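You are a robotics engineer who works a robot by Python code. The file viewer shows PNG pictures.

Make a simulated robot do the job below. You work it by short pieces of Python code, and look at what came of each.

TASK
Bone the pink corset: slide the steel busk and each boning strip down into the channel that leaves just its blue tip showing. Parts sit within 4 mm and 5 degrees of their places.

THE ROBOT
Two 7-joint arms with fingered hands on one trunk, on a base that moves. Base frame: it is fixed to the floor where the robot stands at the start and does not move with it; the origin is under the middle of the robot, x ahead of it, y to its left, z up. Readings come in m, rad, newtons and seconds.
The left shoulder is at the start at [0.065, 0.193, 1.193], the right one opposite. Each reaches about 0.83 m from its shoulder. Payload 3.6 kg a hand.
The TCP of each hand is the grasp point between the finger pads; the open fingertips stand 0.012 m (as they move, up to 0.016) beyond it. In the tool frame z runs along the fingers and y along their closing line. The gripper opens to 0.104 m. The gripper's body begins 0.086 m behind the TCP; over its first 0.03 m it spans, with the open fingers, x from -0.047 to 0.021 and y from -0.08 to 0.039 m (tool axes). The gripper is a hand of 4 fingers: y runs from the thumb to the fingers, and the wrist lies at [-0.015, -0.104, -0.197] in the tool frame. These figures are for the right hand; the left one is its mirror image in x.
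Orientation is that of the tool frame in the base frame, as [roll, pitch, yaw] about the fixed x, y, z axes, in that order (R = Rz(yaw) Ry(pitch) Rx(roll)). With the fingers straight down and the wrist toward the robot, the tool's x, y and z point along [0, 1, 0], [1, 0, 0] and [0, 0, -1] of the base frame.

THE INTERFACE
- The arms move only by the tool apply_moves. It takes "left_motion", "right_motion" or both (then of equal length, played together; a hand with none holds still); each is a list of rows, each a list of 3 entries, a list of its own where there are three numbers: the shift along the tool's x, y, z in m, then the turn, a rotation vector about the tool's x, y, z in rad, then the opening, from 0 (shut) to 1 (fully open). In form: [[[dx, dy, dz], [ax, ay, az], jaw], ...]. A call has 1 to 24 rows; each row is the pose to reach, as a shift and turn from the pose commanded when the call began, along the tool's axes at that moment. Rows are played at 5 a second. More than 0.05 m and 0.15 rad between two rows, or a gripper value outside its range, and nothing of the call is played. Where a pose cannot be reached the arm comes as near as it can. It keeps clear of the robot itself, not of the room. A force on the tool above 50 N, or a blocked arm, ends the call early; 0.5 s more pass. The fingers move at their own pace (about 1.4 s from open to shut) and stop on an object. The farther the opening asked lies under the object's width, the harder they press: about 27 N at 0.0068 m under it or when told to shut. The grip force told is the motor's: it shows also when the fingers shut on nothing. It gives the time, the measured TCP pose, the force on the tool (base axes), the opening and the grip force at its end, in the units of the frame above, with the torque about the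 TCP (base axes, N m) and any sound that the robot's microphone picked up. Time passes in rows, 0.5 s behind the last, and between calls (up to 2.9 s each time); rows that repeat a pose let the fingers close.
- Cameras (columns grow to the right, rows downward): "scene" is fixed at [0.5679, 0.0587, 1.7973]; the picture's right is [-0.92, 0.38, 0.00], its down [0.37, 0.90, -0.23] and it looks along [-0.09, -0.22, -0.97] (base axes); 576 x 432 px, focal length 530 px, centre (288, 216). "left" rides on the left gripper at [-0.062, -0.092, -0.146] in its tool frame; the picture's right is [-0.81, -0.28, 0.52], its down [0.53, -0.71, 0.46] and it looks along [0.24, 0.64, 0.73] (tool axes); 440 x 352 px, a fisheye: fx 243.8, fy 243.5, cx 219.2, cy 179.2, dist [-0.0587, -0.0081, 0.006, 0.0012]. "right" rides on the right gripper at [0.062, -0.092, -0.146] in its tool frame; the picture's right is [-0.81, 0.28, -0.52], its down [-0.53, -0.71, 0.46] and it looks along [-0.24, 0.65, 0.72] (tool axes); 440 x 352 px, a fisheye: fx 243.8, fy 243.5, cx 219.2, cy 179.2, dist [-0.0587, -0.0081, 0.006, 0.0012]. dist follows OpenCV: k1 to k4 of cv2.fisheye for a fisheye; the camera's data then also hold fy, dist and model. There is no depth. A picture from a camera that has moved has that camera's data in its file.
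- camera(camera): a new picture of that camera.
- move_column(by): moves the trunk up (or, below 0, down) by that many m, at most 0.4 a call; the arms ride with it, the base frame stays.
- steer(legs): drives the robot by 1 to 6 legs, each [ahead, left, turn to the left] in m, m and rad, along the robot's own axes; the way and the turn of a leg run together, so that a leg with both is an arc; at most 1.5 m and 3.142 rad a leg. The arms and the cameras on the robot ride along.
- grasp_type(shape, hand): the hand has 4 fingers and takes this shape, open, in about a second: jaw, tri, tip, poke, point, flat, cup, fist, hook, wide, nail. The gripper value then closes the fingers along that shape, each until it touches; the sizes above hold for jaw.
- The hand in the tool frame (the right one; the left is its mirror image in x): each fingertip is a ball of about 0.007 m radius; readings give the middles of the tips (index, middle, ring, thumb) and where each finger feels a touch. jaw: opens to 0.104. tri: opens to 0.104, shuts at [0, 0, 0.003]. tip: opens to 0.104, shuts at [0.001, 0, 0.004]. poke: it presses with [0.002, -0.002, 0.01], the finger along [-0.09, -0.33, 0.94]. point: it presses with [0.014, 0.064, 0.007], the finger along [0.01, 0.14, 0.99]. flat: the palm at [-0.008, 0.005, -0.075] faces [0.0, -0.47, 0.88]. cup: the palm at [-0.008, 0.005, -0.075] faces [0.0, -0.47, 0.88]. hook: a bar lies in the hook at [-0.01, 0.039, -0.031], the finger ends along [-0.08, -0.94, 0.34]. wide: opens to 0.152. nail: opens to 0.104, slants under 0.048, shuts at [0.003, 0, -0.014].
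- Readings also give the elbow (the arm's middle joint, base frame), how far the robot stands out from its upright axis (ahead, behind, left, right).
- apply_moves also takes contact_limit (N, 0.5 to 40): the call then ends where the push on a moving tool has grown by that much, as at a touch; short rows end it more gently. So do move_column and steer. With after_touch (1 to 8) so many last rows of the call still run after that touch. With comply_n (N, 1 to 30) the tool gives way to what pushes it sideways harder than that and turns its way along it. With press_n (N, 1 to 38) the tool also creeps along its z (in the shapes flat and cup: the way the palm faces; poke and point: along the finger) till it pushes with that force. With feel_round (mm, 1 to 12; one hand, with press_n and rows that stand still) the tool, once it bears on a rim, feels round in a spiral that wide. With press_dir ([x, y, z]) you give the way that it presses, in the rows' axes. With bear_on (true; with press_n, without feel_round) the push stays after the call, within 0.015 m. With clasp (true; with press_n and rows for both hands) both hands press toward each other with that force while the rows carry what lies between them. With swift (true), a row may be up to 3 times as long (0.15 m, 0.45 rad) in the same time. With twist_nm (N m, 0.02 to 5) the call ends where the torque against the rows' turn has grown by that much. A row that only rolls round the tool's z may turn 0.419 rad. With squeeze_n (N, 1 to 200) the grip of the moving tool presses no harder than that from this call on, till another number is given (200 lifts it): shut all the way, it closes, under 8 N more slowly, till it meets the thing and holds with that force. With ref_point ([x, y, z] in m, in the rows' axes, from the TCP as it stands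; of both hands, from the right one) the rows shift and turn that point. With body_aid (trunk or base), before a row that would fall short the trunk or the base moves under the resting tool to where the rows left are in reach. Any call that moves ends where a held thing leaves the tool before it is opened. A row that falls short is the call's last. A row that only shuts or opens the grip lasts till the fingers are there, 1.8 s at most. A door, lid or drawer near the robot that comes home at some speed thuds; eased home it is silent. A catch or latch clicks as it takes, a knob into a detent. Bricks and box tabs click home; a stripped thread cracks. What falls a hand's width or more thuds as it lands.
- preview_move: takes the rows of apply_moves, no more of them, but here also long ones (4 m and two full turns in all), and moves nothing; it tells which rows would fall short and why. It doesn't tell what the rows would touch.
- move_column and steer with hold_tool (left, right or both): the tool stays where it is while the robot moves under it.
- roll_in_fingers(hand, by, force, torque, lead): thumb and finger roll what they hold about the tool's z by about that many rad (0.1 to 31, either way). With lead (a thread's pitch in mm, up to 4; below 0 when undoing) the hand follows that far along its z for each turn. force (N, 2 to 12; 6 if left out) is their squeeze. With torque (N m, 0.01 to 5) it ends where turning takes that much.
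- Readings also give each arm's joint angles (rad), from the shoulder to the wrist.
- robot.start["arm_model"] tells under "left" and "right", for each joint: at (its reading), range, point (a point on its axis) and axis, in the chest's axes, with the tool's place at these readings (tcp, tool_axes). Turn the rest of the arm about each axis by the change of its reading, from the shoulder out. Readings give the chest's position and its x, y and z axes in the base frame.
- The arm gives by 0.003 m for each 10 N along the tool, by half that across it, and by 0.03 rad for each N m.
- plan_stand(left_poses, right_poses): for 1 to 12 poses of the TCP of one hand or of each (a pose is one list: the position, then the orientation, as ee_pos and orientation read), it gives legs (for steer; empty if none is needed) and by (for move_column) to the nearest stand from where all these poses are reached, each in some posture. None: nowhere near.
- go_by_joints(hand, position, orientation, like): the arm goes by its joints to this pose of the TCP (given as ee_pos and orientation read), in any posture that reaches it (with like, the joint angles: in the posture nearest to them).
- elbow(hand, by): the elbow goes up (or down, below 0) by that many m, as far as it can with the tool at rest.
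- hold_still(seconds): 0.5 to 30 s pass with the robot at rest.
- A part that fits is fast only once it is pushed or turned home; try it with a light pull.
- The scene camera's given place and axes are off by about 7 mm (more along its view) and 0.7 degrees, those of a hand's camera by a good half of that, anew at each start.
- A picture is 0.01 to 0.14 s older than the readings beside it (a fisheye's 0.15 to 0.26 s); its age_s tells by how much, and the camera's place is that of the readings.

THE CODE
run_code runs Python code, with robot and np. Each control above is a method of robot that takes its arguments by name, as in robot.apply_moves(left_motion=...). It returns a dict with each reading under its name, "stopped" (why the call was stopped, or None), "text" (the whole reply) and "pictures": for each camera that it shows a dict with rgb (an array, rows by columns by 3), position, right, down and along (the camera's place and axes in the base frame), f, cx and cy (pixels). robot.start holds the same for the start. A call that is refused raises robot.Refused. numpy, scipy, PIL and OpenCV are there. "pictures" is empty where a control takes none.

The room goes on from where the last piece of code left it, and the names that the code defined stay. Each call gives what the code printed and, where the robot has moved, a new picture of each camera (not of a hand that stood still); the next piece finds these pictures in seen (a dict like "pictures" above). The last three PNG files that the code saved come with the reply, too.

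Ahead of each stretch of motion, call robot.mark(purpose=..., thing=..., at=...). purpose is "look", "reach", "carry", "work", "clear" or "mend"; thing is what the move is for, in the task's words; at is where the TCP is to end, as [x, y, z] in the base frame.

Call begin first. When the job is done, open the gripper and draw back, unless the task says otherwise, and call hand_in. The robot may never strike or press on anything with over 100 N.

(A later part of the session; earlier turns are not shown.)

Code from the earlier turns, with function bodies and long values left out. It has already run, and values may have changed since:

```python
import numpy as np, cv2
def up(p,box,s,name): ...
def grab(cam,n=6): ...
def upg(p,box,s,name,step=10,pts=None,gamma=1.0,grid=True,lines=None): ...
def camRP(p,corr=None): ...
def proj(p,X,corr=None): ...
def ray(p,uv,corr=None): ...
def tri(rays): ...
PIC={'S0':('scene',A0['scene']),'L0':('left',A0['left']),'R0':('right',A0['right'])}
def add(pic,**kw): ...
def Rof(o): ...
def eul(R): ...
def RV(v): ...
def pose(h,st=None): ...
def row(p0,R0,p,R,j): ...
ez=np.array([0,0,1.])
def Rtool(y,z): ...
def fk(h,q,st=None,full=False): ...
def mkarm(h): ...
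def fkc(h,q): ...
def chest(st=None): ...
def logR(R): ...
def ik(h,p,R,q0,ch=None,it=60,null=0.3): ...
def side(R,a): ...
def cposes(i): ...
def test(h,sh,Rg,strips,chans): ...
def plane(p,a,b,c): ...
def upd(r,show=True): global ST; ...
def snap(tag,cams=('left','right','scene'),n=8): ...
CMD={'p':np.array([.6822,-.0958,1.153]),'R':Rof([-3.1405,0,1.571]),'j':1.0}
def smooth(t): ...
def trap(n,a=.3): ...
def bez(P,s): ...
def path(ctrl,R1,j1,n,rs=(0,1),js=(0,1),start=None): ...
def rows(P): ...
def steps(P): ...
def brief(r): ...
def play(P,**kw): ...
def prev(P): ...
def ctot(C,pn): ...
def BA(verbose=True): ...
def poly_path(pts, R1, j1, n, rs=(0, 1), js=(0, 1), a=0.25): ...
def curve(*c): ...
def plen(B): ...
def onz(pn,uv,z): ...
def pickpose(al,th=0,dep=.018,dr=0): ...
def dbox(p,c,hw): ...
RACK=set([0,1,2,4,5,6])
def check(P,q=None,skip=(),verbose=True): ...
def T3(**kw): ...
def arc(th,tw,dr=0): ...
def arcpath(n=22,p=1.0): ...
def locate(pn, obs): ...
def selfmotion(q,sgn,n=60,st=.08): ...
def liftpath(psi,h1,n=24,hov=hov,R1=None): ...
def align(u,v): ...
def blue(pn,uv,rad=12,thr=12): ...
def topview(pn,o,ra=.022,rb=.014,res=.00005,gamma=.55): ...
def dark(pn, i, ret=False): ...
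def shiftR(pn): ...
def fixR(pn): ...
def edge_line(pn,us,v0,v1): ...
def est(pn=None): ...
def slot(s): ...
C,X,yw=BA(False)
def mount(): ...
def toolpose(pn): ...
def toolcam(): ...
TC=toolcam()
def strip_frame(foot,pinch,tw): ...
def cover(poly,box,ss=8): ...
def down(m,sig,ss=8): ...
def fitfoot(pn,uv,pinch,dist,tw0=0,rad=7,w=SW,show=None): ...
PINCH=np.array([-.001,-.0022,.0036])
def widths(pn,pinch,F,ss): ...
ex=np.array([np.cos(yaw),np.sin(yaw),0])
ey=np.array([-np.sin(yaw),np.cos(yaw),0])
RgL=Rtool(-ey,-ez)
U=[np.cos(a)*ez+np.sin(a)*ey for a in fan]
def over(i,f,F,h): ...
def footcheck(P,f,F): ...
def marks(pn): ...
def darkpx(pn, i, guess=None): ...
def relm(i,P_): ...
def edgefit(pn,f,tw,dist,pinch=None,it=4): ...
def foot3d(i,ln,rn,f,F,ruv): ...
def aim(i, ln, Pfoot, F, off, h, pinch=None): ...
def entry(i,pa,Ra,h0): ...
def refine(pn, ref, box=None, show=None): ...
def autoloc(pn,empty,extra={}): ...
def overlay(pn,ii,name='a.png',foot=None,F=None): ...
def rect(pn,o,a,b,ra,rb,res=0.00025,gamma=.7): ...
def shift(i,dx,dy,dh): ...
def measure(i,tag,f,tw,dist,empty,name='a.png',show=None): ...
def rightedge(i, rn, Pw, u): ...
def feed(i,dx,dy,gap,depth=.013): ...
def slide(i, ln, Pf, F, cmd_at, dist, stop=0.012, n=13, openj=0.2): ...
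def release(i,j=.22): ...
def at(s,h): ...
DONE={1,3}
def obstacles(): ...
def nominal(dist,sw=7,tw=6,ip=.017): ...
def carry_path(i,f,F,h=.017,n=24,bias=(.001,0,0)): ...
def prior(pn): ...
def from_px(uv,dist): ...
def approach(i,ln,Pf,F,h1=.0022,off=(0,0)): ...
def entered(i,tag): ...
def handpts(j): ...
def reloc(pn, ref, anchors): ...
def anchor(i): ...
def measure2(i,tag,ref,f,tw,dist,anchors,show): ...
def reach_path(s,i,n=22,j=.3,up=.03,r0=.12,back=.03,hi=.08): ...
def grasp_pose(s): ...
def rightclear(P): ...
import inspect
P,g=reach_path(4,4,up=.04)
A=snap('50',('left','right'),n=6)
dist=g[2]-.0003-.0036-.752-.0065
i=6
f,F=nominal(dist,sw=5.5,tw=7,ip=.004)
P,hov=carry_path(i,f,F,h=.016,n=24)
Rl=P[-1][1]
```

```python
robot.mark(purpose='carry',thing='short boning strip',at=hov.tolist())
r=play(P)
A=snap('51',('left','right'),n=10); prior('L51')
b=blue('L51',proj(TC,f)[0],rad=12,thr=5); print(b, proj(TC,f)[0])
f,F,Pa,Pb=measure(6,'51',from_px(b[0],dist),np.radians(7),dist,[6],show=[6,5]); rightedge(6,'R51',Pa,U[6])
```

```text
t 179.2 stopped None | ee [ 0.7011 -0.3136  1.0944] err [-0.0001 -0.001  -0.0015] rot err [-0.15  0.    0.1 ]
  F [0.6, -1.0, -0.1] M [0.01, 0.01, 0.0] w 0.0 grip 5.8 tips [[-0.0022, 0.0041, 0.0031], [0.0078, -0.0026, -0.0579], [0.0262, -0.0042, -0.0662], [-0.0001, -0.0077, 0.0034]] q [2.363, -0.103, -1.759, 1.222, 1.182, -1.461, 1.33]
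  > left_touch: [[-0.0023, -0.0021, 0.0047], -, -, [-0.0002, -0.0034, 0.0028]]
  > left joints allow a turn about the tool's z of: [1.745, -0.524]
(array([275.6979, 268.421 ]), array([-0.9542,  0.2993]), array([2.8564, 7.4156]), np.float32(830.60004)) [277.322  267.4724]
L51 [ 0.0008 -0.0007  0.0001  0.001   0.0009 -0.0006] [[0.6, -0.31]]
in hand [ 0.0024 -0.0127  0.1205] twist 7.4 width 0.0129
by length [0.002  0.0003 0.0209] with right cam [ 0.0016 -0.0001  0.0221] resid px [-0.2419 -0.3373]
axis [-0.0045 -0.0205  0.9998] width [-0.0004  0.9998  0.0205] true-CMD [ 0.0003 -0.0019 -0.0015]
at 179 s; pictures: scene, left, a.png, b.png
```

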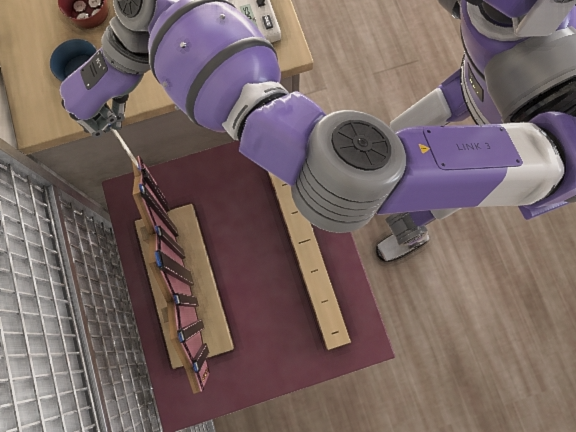

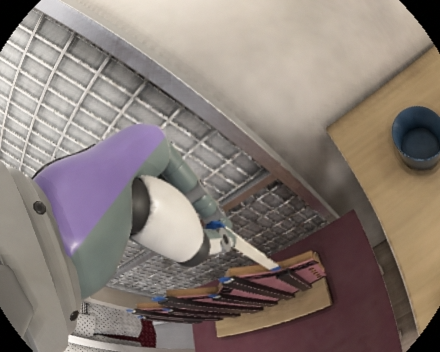

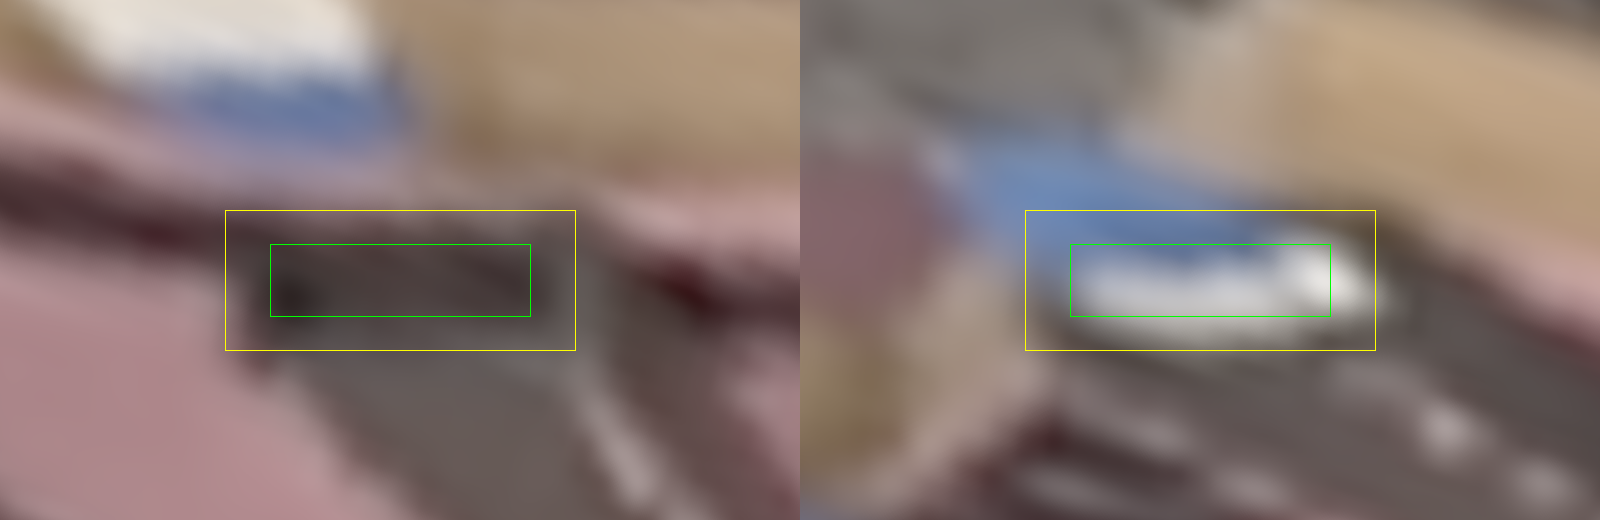

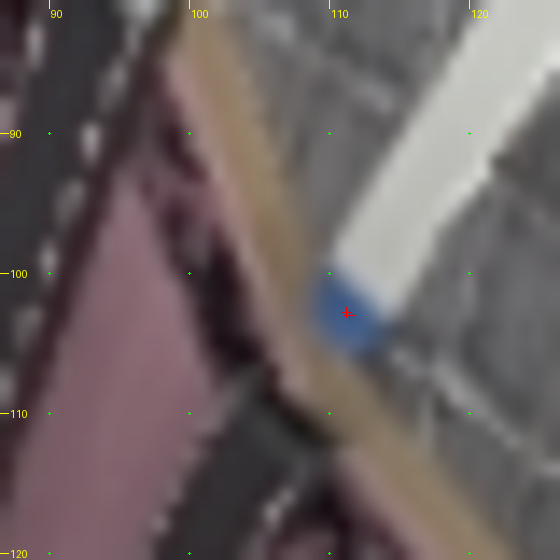

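```python
F=strip_frame(f,PINCH,np.radians(7.2))
P,f=approach(6,'L51',(Pa+Pb)/2,F,h1=.0028,off=(-.0003,-.0002))
for p in P: print(np.round(p[0],4))
robot.mark(purpose='carry',thing='short boning strip',at=P[-1][0].tolist())
r=play(P)
A=snap('52',('left','right'),n=10)
print(anchor(5)); print(T[6],U[6],T[5])
upg(A['left'],(210,240,340,320),8,'c.png')
```

```text
lateral [ 0.0017 -0.0019 -0.0004] h0 0.0155 turn [-1.09  0.12  0.21]
[ 0.7009 -0.3121  1.0956]
[ 0.7002 -0.311   1.0941]
[ 0.6998 -0.3098  1.0913]
[ 0.6997 -0.309   1.0881]
[ 0.6997 -0.3085  1.0854]
[ 0.6998 -0.3083  1.0842]
[ 0.6998 -0.3082  1.0838]
t 180.7 stopped None | ee [ 0.6985 -0.309   1.0824] err [-0.0013 -0.0008 -0.0014] rot err [ 0.24 -0.01 -0.18]
  F [-0.2, 0.2, -0.2] M [0.04, -0.01, -0.02] w 0.0 grip 6.3 tips [[-0.0022, 0.0041, 0.0031], [0.0078, -0.0026, -0.0579], [0.0262, -0.0042, -0.0662], [-0.0001, -0.0077, 0.0034]] q [2.264, -0.063, -1.653, 1.271, 1.054, -1.532, 1.325]
  > left_touch: [[-0.0013, -0.0014, 0.0034], -, -, [-0.0006, -0.0033, 0.0031]]
  > left joints allow a turn about the tool's z of: [1.745, -0.698]
(array([ 0.7042, -0.2417,  1.0065]), array([0.078 , 0.9898, 0.1196]))
Traceback (most recent call last):
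  File "code101", line 7, in <module>
    print(anchor(5)); print(T[6],U[6],T[5])
                            ^
NameError: name 'T' is not defined
at 181 s; pictures: scene, left
```

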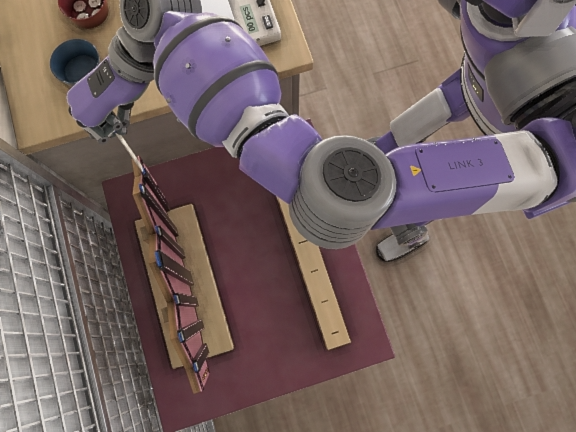

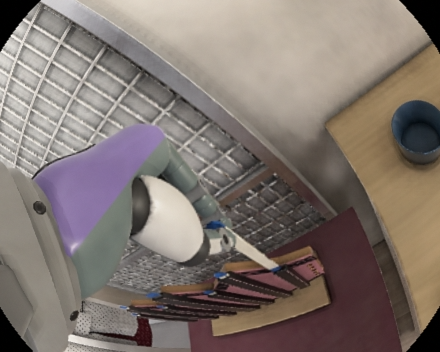

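```python
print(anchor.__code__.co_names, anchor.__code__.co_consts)
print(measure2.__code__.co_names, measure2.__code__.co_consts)
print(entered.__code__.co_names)
import types
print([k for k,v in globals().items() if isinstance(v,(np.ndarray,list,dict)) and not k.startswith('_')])
upg(A['left'],(210,240,340,320),8,'c.png')
```

```text
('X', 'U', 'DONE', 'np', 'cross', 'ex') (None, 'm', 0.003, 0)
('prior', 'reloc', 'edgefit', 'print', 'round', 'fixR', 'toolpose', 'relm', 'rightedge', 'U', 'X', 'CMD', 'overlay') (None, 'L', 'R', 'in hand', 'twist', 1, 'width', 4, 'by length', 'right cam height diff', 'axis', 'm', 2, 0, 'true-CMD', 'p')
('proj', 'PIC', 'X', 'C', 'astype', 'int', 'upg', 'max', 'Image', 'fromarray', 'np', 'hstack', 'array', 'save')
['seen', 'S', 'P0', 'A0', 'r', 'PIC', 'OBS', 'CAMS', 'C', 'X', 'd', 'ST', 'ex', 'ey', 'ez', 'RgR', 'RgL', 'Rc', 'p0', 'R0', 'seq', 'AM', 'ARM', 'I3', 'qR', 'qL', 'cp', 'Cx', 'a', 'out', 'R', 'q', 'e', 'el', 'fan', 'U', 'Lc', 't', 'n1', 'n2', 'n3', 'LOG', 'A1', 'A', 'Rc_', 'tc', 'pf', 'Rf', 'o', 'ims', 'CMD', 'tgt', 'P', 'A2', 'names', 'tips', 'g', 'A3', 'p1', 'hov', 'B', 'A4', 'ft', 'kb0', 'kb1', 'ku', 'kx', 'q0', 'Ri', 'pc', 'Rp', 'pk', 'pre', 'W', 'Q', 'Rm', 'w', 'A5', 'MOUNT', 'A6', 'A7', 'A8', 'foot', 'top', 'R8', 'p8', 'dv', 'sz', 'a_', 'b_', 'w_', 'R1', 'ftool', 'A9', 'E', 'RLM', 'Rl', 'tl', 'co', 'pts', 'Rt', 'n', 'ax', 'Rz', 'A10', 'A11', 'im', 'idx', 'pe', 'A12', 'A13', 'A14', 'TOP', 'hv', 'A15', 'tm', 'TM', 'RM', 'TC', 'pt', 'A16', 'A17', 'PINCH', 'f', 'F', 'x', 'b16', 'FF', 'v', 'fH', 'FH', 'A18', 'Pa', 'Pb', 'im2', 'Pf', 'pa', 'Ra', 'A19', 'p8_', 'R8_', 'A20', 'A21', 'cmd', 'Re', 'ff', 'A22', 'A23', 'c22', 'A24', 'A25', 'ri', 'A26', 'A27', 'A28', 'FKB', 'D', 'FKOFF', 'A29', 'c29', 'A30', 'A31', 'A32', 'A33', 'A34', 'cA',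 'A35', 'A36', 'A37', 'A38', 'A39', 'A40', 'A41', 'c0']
at 181 s; pictures: c.png
```

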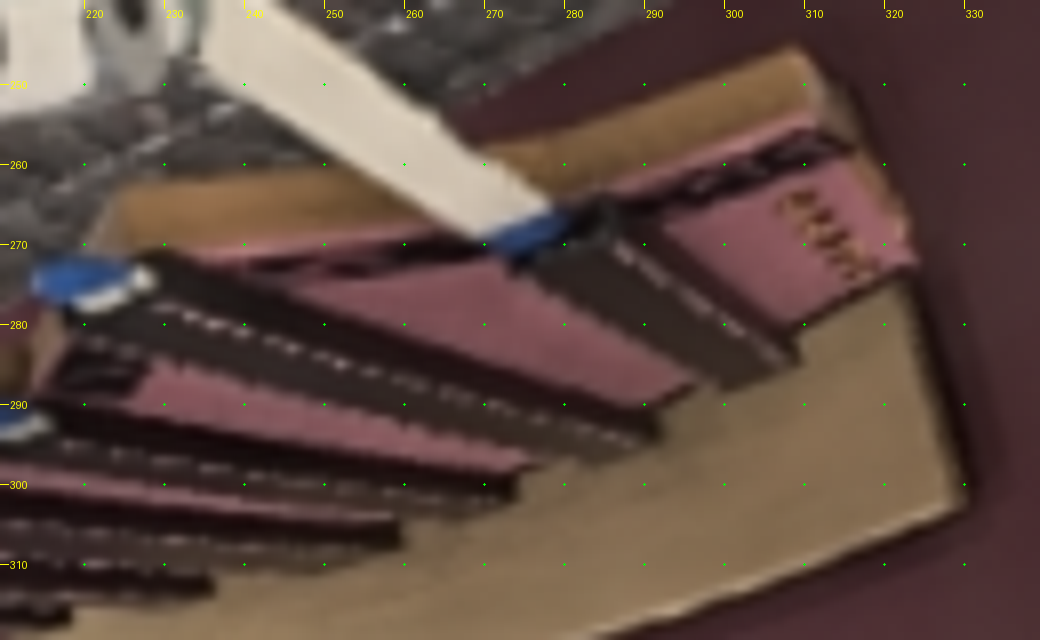

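```python
print({k:np.round(v,4) for k,v in X.items() if k.startswith('m')}, U[6], ex)
w6=np.cross(U[6],ex); print(w6)
m6=X['m6']
cands=[m6-0.028*w6-0.012*U[6]+0.003*ex, m6-0.045*w6-0.018*U[6]+.003*ex]
for c in cands: print(proj(PIC['L51'],c) if False else '', c)
f,F,Pa=measure2(6,'52','L51',f,np.radians(7),dist,[anchor(5),(cands[0],w6),(cands[1],w6)],[6,5])
```

```text
{'m6': array([ 0.7004, -0.2874,  0.9549]), 'm5': array([ 0.7042, -0.2414,  1.0035]), 'm4': array([ 0.7087, -0.1824,  0.9619]), 'm3': array([ 0.7132, -0.1259,  1.0151]), 'm2': array([ 0.7176, -0.0694,  0.9619]), 'm1': array([ 0.7225, -0.0103,  1.0036]), 'm0': array([0.7259, 0.0356, 0.9549])} [-0.0145 -0.1833  0.9829] [ 0.9969 -0.0786  0.    ]
[0.0772 0.9799 0.1839]
 [ 0.7014 -0.3129  0.938 ]
 [ 0.7002 -0.3285  0.9289]
L52 [-0.0001 -0.002  -0.0012  0.0021  0.0007 -0.0012] [[-0.28, 0.06], [-0.29, 0.04], [0.59, -0.19]]
in hand [ 0.0025 -0.0127  0.1205] twist 7.3 width 0.0127
by length [-0.0009  0.0013  0.0097] right cam height diff -0.0011
axis [-0.003  -0.01    0.9999] width [0.0003 1.     0.01  ] true-CMD [-0.0007 -0.0018  0.0001]
at 181 s; pictures: a.png
```

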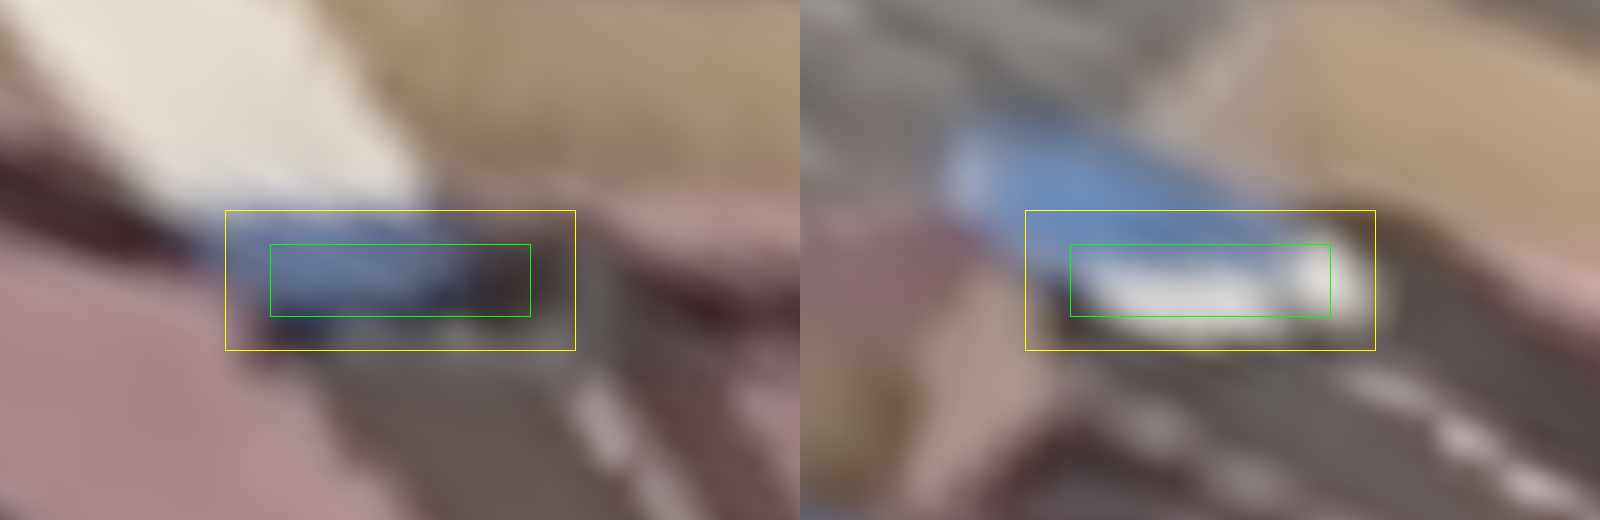

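```python
cA=dict(CMD); P=feed(6,0.0005,-0.0013,.003)
for p in P: print(np.round(p[0]-cA['p'],4))
robot.mark(purpose='work',thing='short boning strip',at=P[-1][0].tolist())
r=play(P,contact_limit=2.5)
A=snap('53',('left','right'),n=8); entered(6,'53')
```

```text
[ 0.0004 -0.0013 -0.0004]
[ 0.0004 -0.0007 -0.0035]
[ 0.0005 -0.0004 -0.0052]
[ 0.0005 -0.     -0.0071]
[ 0.0005  0.0004 -0.0096]
[ 0.0006  0.001  -0.0125]
[ 0.0006  0.0016 -0.016 ]
t 182.5 stopped None | ee [ 0.6996 -0.3065  1.0668] err [-0.0008  0.0001 -0.0011] rot err [ 0.24 -0.01 -0.18]
  F [-0.5, -0.3, 0.0] M [0.03, 0.0, -0.01] w 0.0 grip 5.8 tips [[-0.0021, 0.0028, 0.0038], [0.0078, -0.0026, -0.0579], [0.0262, -0.0042, -0.0662], [-0.001, -0.0087, 0.002]] q [2.192, -0.052, -1.623, 1.288, 0.979, -1.55, 1.326]
  > left_touch: [[-0.0021, -0.0006, 0.0041], -, -, [-0.0025, -0.0033, 0.0035]]
  > left joints allow a turn about the tool's z of: [1.745, -0.698]
at 183 s; pictures: scene, left, t.png
```

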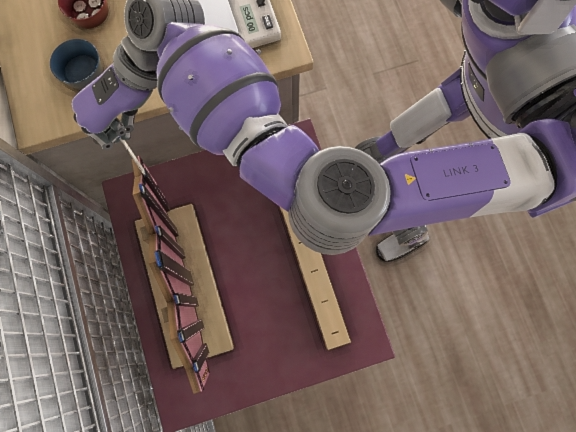

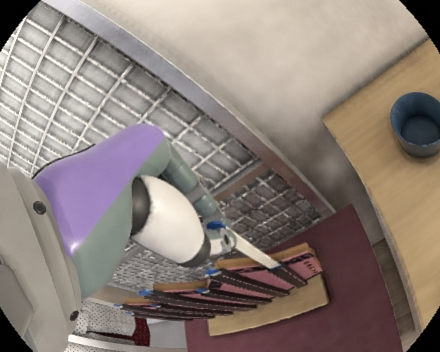

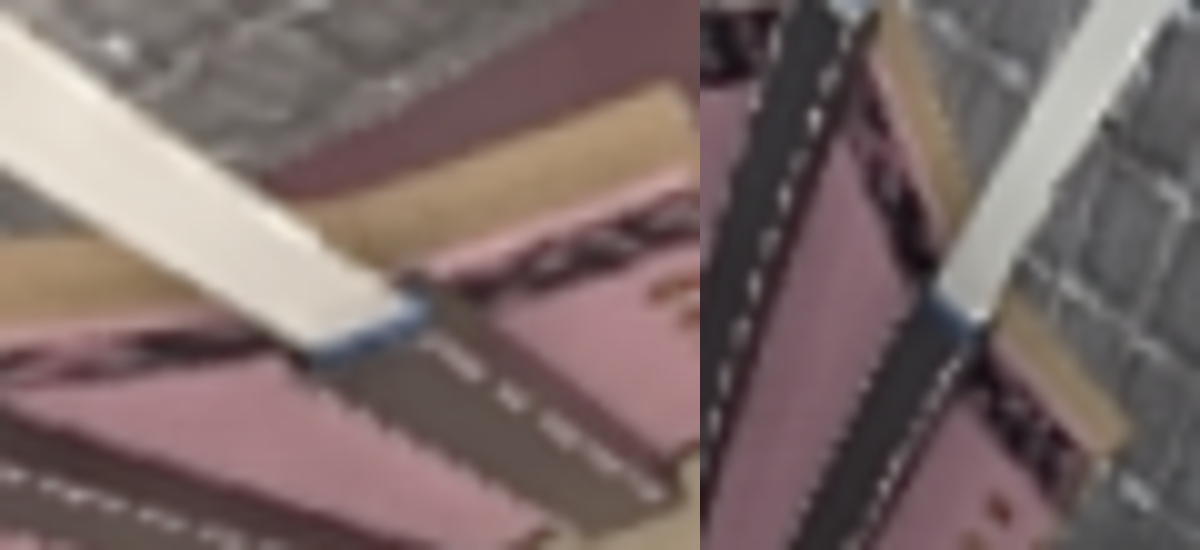

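```python
for st in (.014,.016,.02):
    P=slide(6,'L52',Pa,F,(cA['p'],cA['R']),dist,stop=st,n=10)
    print(st,np.round(P[-1][0],4)); check(P+[(P[-1][0],P[-1][1],.22)]); rightclear(P)
```

```text
lateral [-0.0008 -0.0012 -0.0002] turn 0.6 travel 0.09720388322105714
0.014 [ 0.7026 -0.2877  0.9725]
margin 0.34 err 0.0 q [ 2.01  0.   -1.69  1.35  0.82 -1.47  1.42] [('corset', (0.001, 9, 9)), ('tip5', (0.01, 9, 13)), ('tip4', (0.077, 10, 13)), ('fence', (0.099, 2, 5)), ('tip3', (0.118, 8, 12))]
to right hand 0.059
lateral [-0.0008 -0.0012 -0.0002] turn 0.6 travel 0.09520388322105713
0.016 [ 0.7026 -0.288   0.9745]
margin 0.34 err 0.0 q [ 2.01  0.   -1.69  1.35  0.82 -1.47  1.42] [('corset', (0.003, 9, 9)), ('tip5', (0.01, 9, 13)), ('tip4', (0.078, 9, 13)), ('fence', (0.099, 2, 5)), ('tip3', (0.118, 9, 12))]
to right hand 0.059
lateral [-0.0008 -0.0012 -0.0002] turn 0.6 travel 0.09120388322105713
0.02 [ 0.7026 -0.2888  0.9784]
margin 0.34 err 0.0 q [ 2.02  0.   -1.69  1.35  0.83 -1.47  1.42] [('corset', (0.007, 10, 0)), ('tip5', (0.011, 9, 13)), ('tip4', (0.08, 9, 13)), ('fence', (0.099, 2, 5)), ('tip3', (0.119, 8, 12))]
to right hand 0.059
at 183 s; pictures: none, as the robot has not moved
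```

```python
P=slide(6,'L52',Pa,F,(cA['p'],cA['R']),dist,stop=.018,n=10)
prev(P)
robot.mark(purpose='work',thing='short boning strip',at=P[-1][0].tolist())
r=play(P)
A=snap('54',('left','right'),n=6); entered(6,'54')
```

```text
lateral [-0.0008 -0.0012 -0.0002] turn 0.6 travel 0.09320388322105713
(np.float64(0.013326082114628704), np.float64(0.004622685894767313)) every row is in reach
left fingertips at the last pose, as now bent (base frame): [[0.705, -0.29, 0.972], [0.693, -0.289, 1.034], [0.69, -0.273, 1.044], [0.693, -0.289, 0.973]]
t 184.8 stopped None | ee [ 0.7033 -0.2891  0.9747] err [ 0.0007 -0.0007 -0.0018] rot err [-0.08  0.09  0.28]
  F [1.0, -0.4, 0.3] M [-0.02, -0.02, -0.02] w 0.0 grip 6.5 tips [[-0.0021, 0.0028, 0.0038], [0.0078, -0.0026, -0.0579], [0.0262, -0.0042, -0.0662], [-0.001, -0.0087, 0.002]] q [2.025, 0.002, -1.702, 1.349, 0.836, -1.468, 1.429]
  > left_touch: [[-0.0017, -0.0008, 0.0042], -, -, [-0.0019, -0.0031, 0.003]]
  > left joints allow a turn about the tool's z of: [1.92, -0.873]
at 185 s; pictures: scene, left, t.png
```

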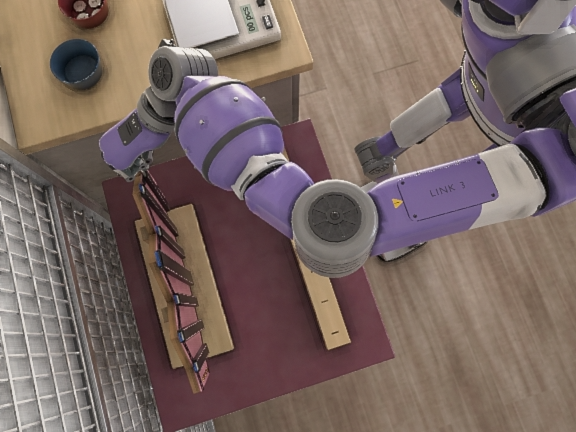

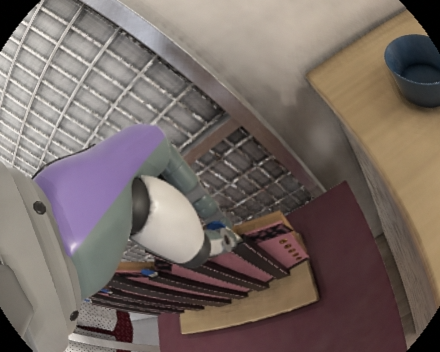

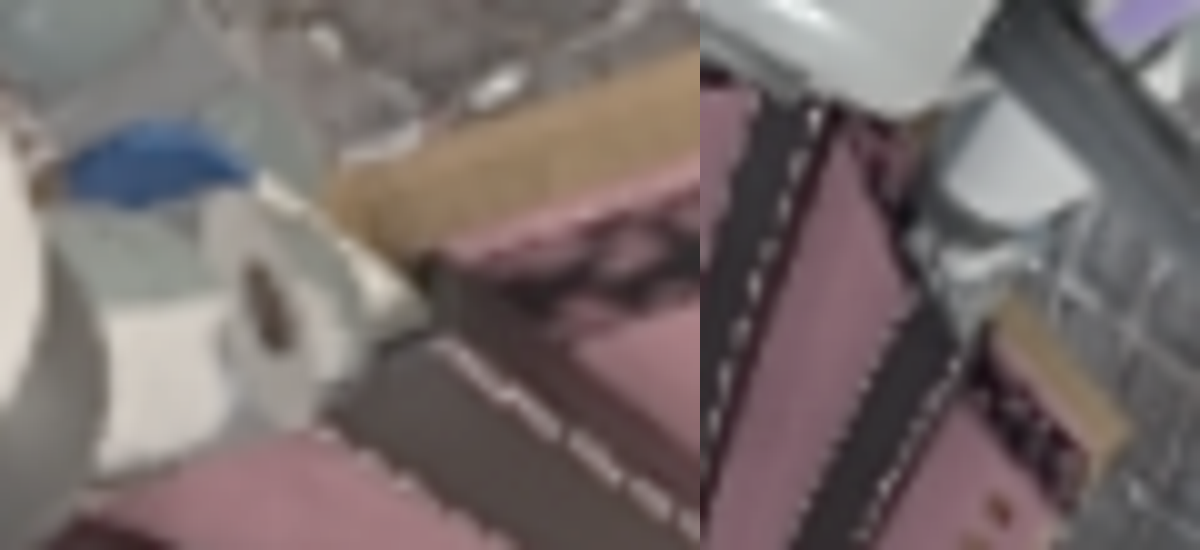

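```python
P=release(6)
check(P)
robot.mark(purpose='clear',thing='short boning strip',at=P[-1][0].tolist())
r=play(P)
A=snap('55',('left','right'),n=6); entered(6,'55')
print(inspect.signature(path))
```

```text
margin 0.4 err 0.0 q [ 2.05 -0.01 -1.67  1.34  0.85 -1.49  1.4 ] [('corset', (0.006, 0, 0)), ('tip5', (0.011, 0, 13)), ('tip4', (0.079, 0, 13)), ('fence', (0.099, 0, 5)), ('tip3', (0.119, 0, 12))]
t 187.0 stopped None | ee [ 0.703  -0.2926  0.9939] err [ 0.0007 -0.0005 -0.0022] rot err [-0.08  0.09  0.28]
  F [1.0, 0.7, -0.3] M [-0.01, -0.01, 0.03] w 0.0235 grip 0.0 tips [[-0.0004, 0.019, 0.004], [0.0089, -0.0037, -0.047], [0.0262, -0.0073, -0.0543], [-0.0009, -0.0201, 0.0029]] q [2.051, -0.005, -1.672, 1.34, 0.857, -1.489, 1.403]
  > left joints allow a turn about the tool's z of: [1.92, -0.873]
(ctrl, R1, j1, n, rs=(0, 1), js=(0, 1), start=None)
at 187 s; pictures: scene, left, t.png
```

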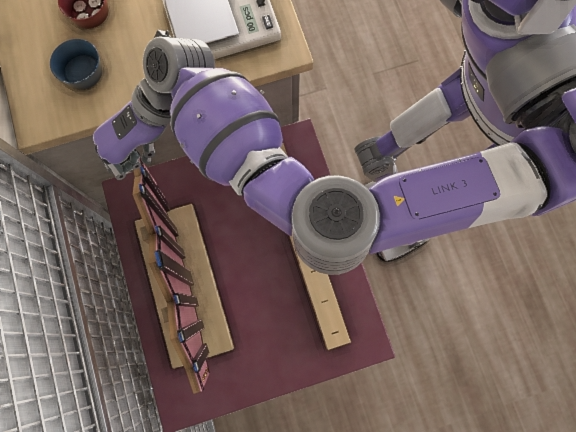

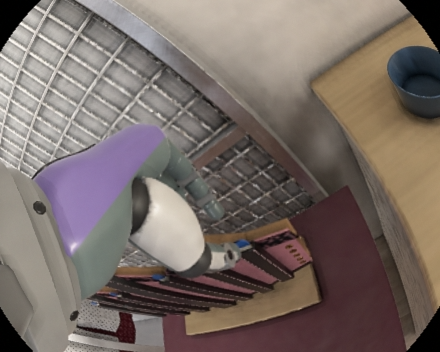

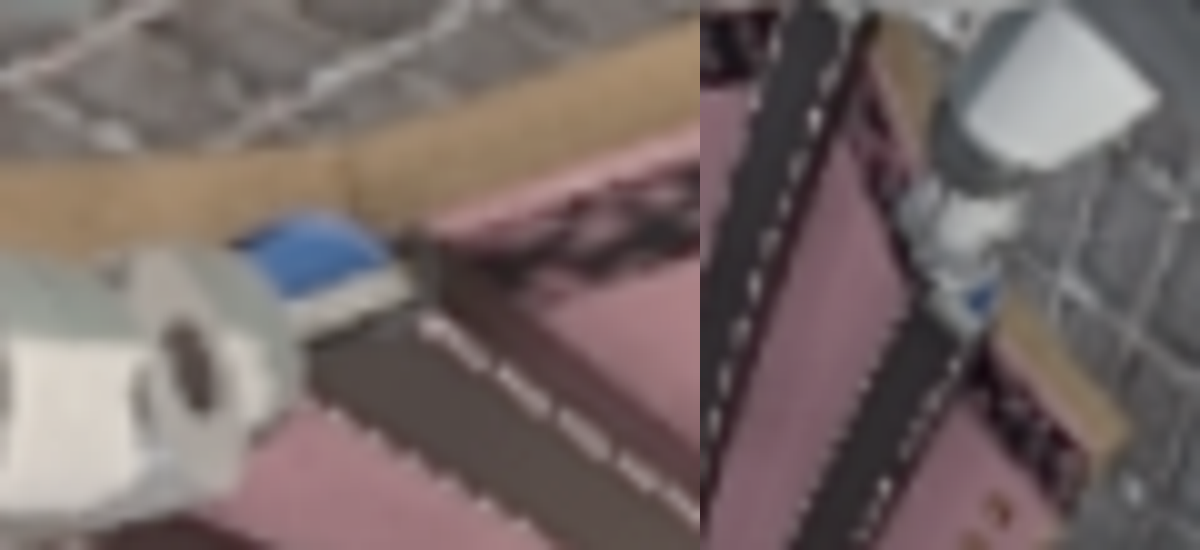

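```python
DONE.add(6)
p=CMD['p'].copy()
Rup=np.column_stack([ey,ex,-ez])
from scipy.spatial.transform import Rotation as _Ro
Rend=_Ro.from_rotvec([0,0,0]).as_matrix()@Rup
end=np.array([0.53,-0.02,1.08])
P=path([p+np.array([-.01,-.008,.07]),np.array([0.58,-0.24,1.10]),end],Rend,1.0,18,js=(.3,.9))
for q_ in P: print(np.round(q_[0],3),round(q_[2],2))
prev(P); check(P); rightclear(P)
```

```text
[ 0.702 -0.292  0.999] 0.22
[ 0.7   -0.293  1.007] 0.22
[ 0.695 -0.292  1.019] 0.22
[ 0.684 -0.287  1.035] 0.22
[ 0.668 -0.277  1.05 ] 0.22
[ 0.649 -0.26   1.063] 0.22
[ 0.63  -0.24   1.072] 0.27
[ 0.612 -0.217  1.079] 0.38
[ 0.596 -0.193  1.082] 0.48
[ 0.582 -0.167  1.085] 0.58
[ 0.569 -0.14   1.086] 0.69
[ 0.558 -0.113  1.086] 0.79
[ 0.548 -0.086  1.085] 0.89
[ 0.541 -0.062  1.083] 0.98
[ 0.536 -0.044  1.082] 1.0
[ 0.532 -0.031  1.081] 1.0
[ 0.531 -0.023  1.08 ] 1.0
[ 0.53 -0.02  1.08] 1.0
(np.float64(0.02949393169222102), np.float64(0.017578731582774475)) every row is in reach
left fingertips at the last pose, as now bent (base frame): [[0.548, -0.021, 1.075], [0.525, -0.011, 1.126], [0.524, 0.005, 1.134], [0.509, -0.018, 1.076]]
margin 0.09 err 0.0 q [ 2.21  1.16 -1.45  2.42  1.25 -1.46  1.19] [('tip6', (0.021, 0, 9)), ('tip5', (0.022, 0, 13)), ('corset', (0.023, 0, 0)), ('tip4', (0.094, 0, 13)), ('fence', (0.1, 0, 5))]
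to right hand 0.08
at 187 s; pictures: scene
```

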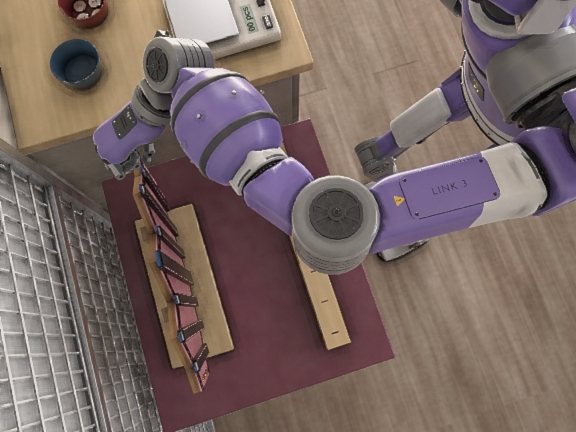

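```python
end=np.array([0.55,-0.04,1.075])
P=path([p+np.array([-.01,-.008,.07]),np.array([0.59,-0.24,1.10]),end],Rend,1.0,17,js=(.3,.9))
prev(P); check(P); rightclear(P)
robot.mark(purpose='clear',thing='pink corset',at=end.tolist())
r=play(P)
A=snap('56',('left','right','scene'),n=10)
upg(A['left'],(120,80,420,300),4,'a.png')
upg(A['right'],(0,10,180,190),6,'b.png')
upg(A['scene'],(100,140,260,400),4,'c.png')
```

```text
(np.float64(0.028937205712937807), np.float64(0.01861277461705533)) every row is in reach
left fingertips at the last pose, as now bent (base frame): [[0.568, -0.042, 1.07], [0.545, -0.031, 1.121], [0.544, -0.015, 1.129], [0.529, -0.038, 1.071]]
margin 0.16 err 0.0 q [ 2.21  1.07 -1.49  2.35  1.21 -1.45  1.23] [('tip6', (0.021, 0, 9)), ('tip5', (0.022, 0, 13)), ('corset', (0.023, 0, 0)), ('tip3', (0.091, 10, 1)), ('tip4', (0.094, 0, 13))]
to right hand 0.08
t 190.9 stopped None | ee [ 0.5474 -0.0411  1.0726] err [-0.0026 -0.0011 -0.0024] rot err [-0.09 -0.37  0.16]
  F [-0.7, 0.1, 1.0] M [0.0, 0.02, 0.01] w 0.0983 grip 0.1 tips [[-0.0003, 0.0585, 0.002], [0.0089, -0.0037, -0.047], [0.0262, -0.0073, -0.0543], [0.0007, -0.0591, 0.0009]] q [2.131, 1.065, -1.405, 2.367, 1.187, -1.494, 1.225]
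  > left joints allow a turn about the tool's z of: [4.014, -2.269]
at 191 s; pictures: scene, left, a.png, b.png, c.png
```

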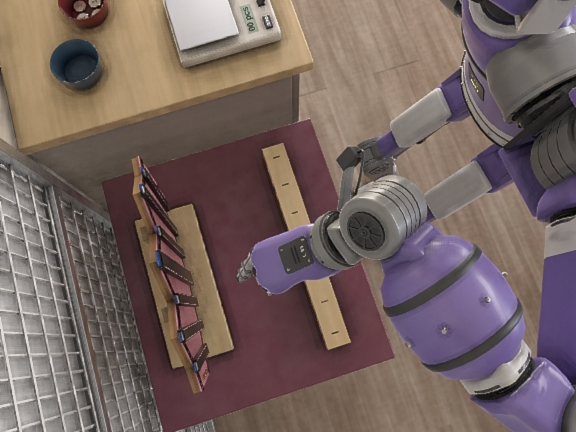

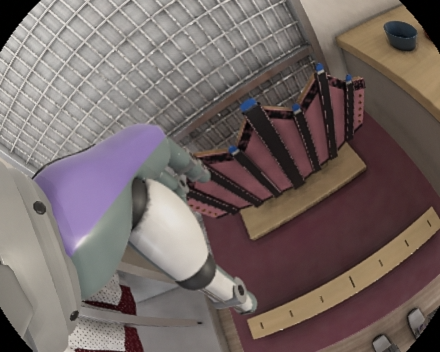

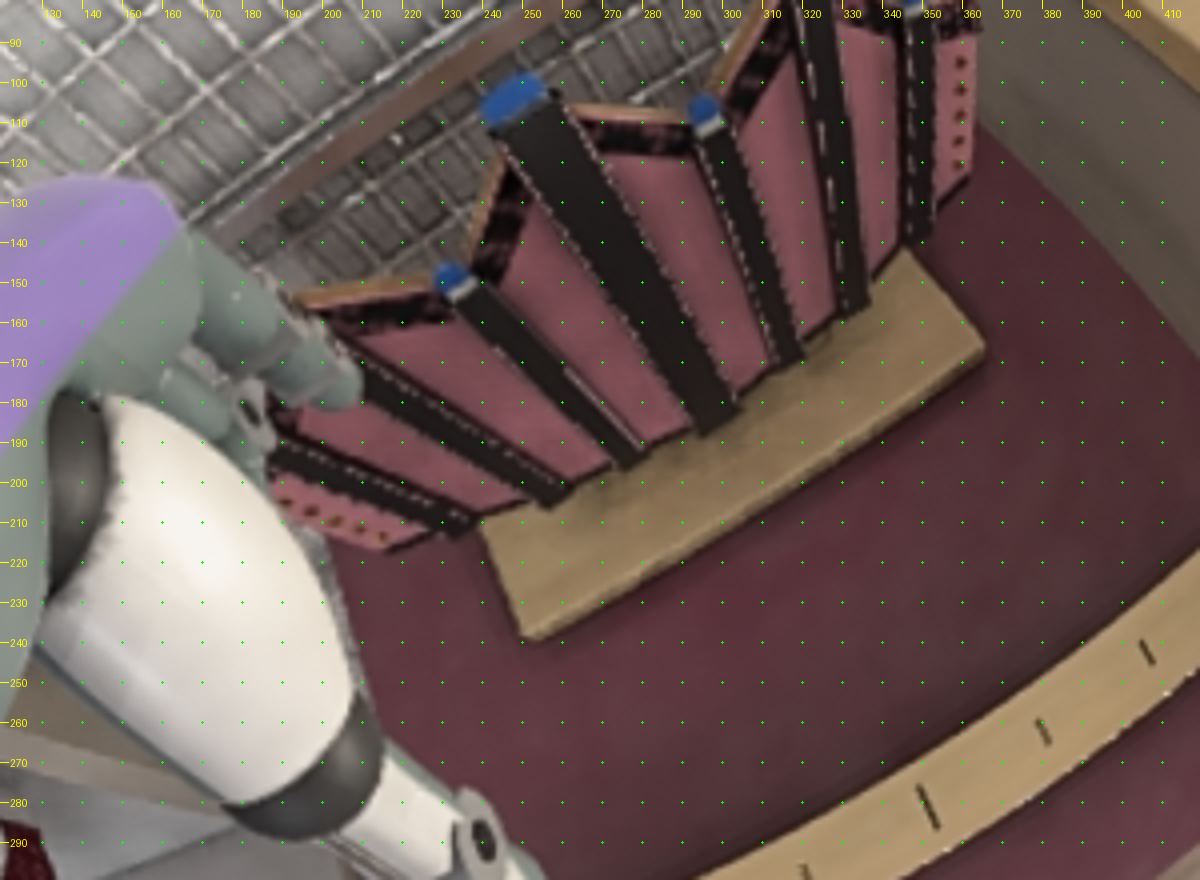

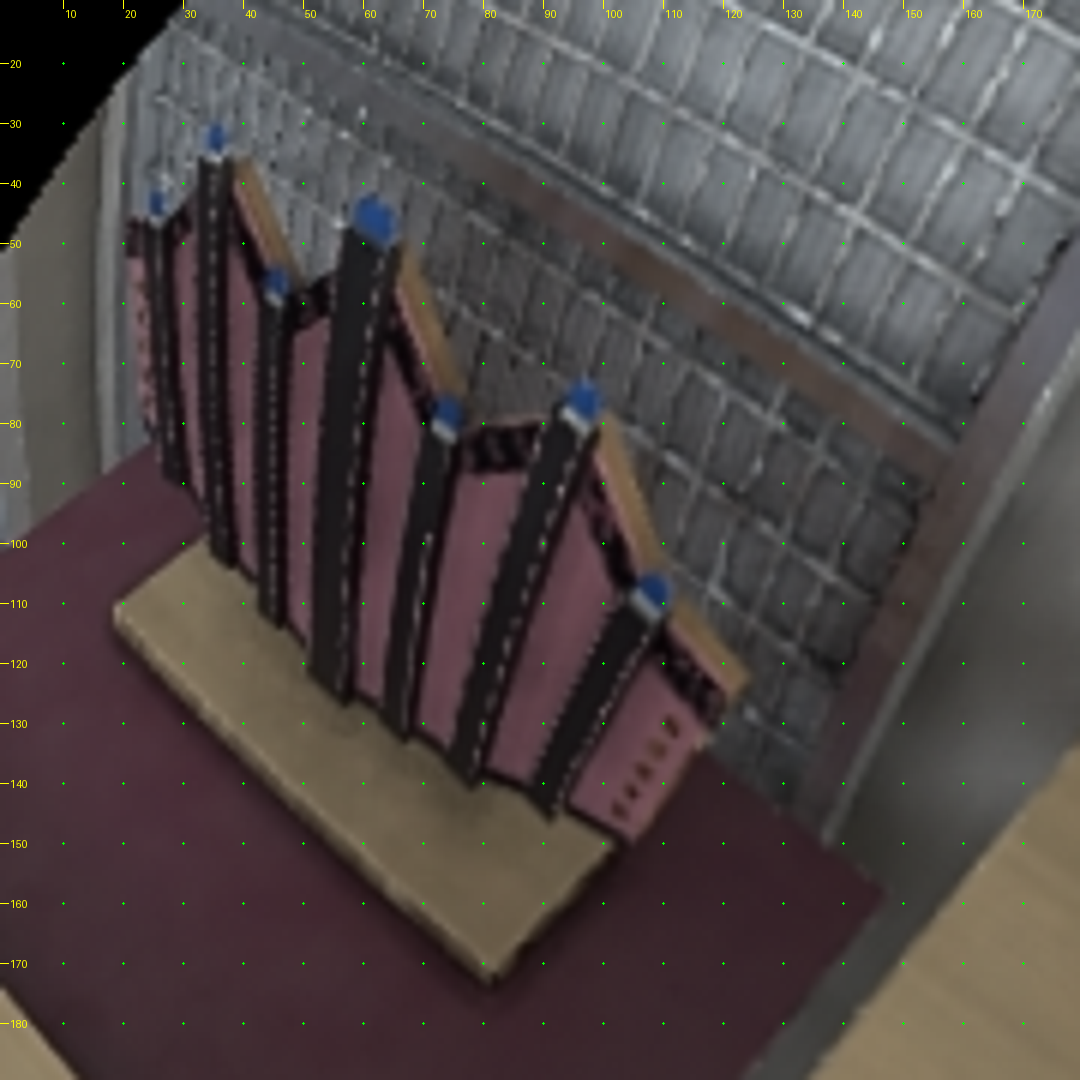

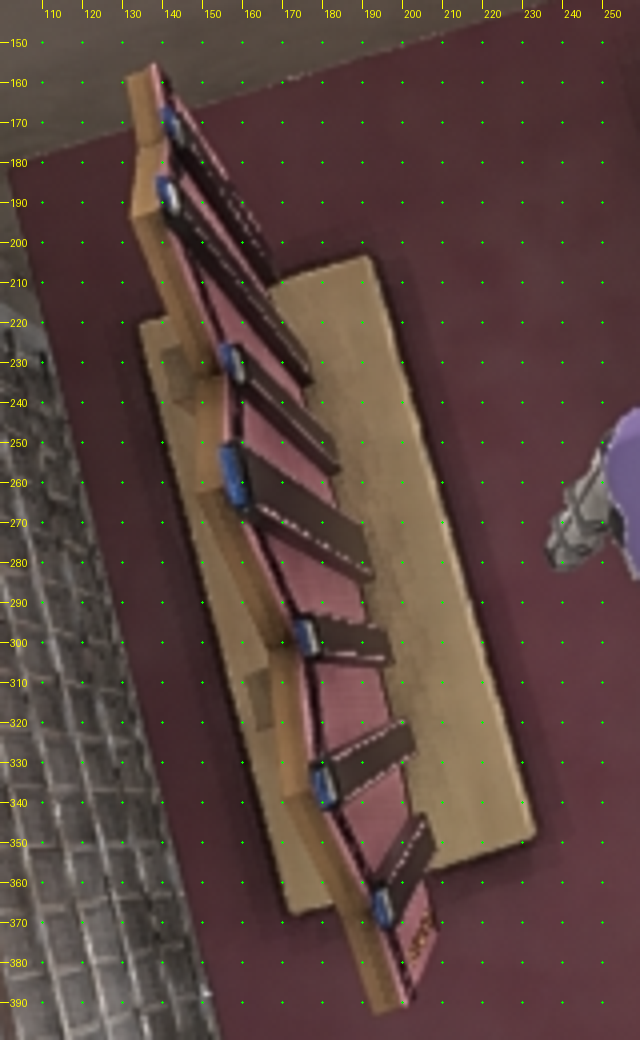

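```python
import cv2
pic=A['right']; im=pic['rgb'].astype(float)
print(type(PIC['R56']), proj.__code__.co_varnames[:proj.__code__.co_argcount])
for k in range(7):
    m=X['m%d'%k]
    hs=np.linspace(-.005,.025,61)
    px=np.array([proj(PIC['R56'],m+U[k]*h)[0] for h in hs])
    b_=blue('R56',proj(PIC['R56'],m+U[k]*.009)[0],rad=6,thr=12)
    d_=np.linalg.norm(px-b_[0],axis=1); j=d_.argmin()
    print(k,'blue centre above mouth mm',round(hs[j]*1000,1),'off px',round(d_[j],2))
```

```text
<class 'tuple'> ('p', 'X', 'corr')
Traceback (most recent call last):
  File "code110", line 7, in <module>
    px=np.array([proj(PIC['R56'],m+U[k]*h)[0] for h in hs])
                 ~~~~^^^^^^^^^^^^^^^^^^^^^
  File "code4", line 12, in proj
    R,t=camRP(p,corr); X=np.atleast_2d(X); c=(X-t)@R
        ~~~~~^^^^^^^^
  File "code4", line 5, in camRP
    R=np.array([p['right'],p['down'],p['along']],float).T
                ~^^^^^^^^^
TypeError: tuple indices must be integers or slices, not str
at 191 s; pictures: none, as the robot has not moved
```

```python
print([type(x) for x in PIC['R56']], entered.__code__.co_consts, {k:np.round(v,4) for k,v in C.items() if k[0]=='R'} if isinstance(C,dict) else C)
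pp=[x for x in PIC['R56'] if isinstance(x,dict)][0]
key=[x for x in PIC['R56'] if isinstance(x,str)]
print(key)
corr=C[key[0]] if key else None
for k in range(7):
    m=X['m%d'%k]
    hs=np.linspace(-.005,.025,61)
    px=proj(pp,np.array([m+U[k]*h for h in hs]),corr)
    b_=blue('R56',proj(pp,m+U[k]*.009,corr)[0],rad=6,thr=12)
    d_=np.linalg.norm(px-b_[0],axis=1); j=d_.argmin()
    print(k,'blue centre above mouth mm',round(hs[j]*1000,1),'off px',round(d_[j],2))
```

```text
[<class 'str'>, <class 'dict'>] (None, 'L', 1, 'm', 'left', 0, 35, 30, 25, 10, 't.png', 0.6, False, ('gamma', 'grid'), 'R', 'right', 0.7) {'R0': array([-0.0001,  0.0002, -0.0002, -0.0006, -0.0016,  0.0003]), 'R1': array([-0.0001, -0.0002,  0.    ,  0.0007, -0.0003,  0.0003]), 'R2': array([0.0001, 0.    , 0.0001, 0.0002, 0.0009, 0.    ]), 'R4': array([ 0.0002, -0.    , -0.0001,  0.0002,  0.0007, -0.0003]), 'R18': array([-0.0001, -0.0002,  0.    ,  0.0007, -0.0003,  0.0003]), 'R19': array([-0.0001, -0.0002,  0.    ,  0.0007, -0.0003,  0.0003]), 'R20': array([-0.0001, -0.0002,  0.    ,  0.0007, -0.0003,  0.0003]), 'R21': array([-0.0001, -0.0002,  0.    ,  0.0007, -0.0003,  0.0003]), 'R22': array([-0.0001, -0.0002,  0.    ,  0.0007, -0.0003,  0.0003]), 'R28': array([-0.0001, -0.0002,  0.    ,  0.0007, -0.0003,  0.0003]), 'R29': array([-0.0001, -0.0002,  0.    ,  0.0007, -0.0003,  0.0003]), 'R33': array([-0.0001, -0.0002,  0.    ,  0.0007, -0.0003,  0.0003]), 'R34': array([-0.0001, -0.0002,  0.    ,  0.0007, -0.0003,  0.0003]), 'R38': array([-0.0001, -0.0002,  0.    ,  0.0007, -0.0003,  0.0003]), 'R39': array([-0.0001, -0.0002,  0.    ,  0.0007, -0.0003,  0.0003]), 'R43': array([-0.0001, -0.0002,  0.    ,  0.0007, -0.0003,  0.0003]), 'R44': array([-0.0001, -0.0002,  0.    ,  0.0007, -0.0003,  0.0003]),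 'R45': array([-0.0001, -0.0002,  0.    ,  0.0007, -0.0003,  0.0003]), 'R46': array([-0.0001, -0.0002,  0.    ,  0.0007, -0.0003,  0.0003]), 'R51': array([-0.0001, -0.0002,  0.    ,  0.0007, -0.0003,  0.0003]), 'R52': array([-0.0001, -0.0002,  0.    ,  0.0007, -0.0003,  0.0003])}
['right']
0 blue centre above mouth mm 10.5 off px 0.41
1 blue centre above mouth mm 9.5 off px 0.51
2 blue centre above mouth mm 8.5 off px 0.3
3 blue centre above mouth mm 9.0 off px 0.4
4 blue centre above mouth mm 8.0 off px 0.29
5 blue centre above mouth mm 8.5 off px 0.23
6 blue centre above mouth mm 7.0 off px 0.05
at 191 s; pictures: none, as the robot has not moved
```

Request:
hand_in()

```text
Handed in.
```

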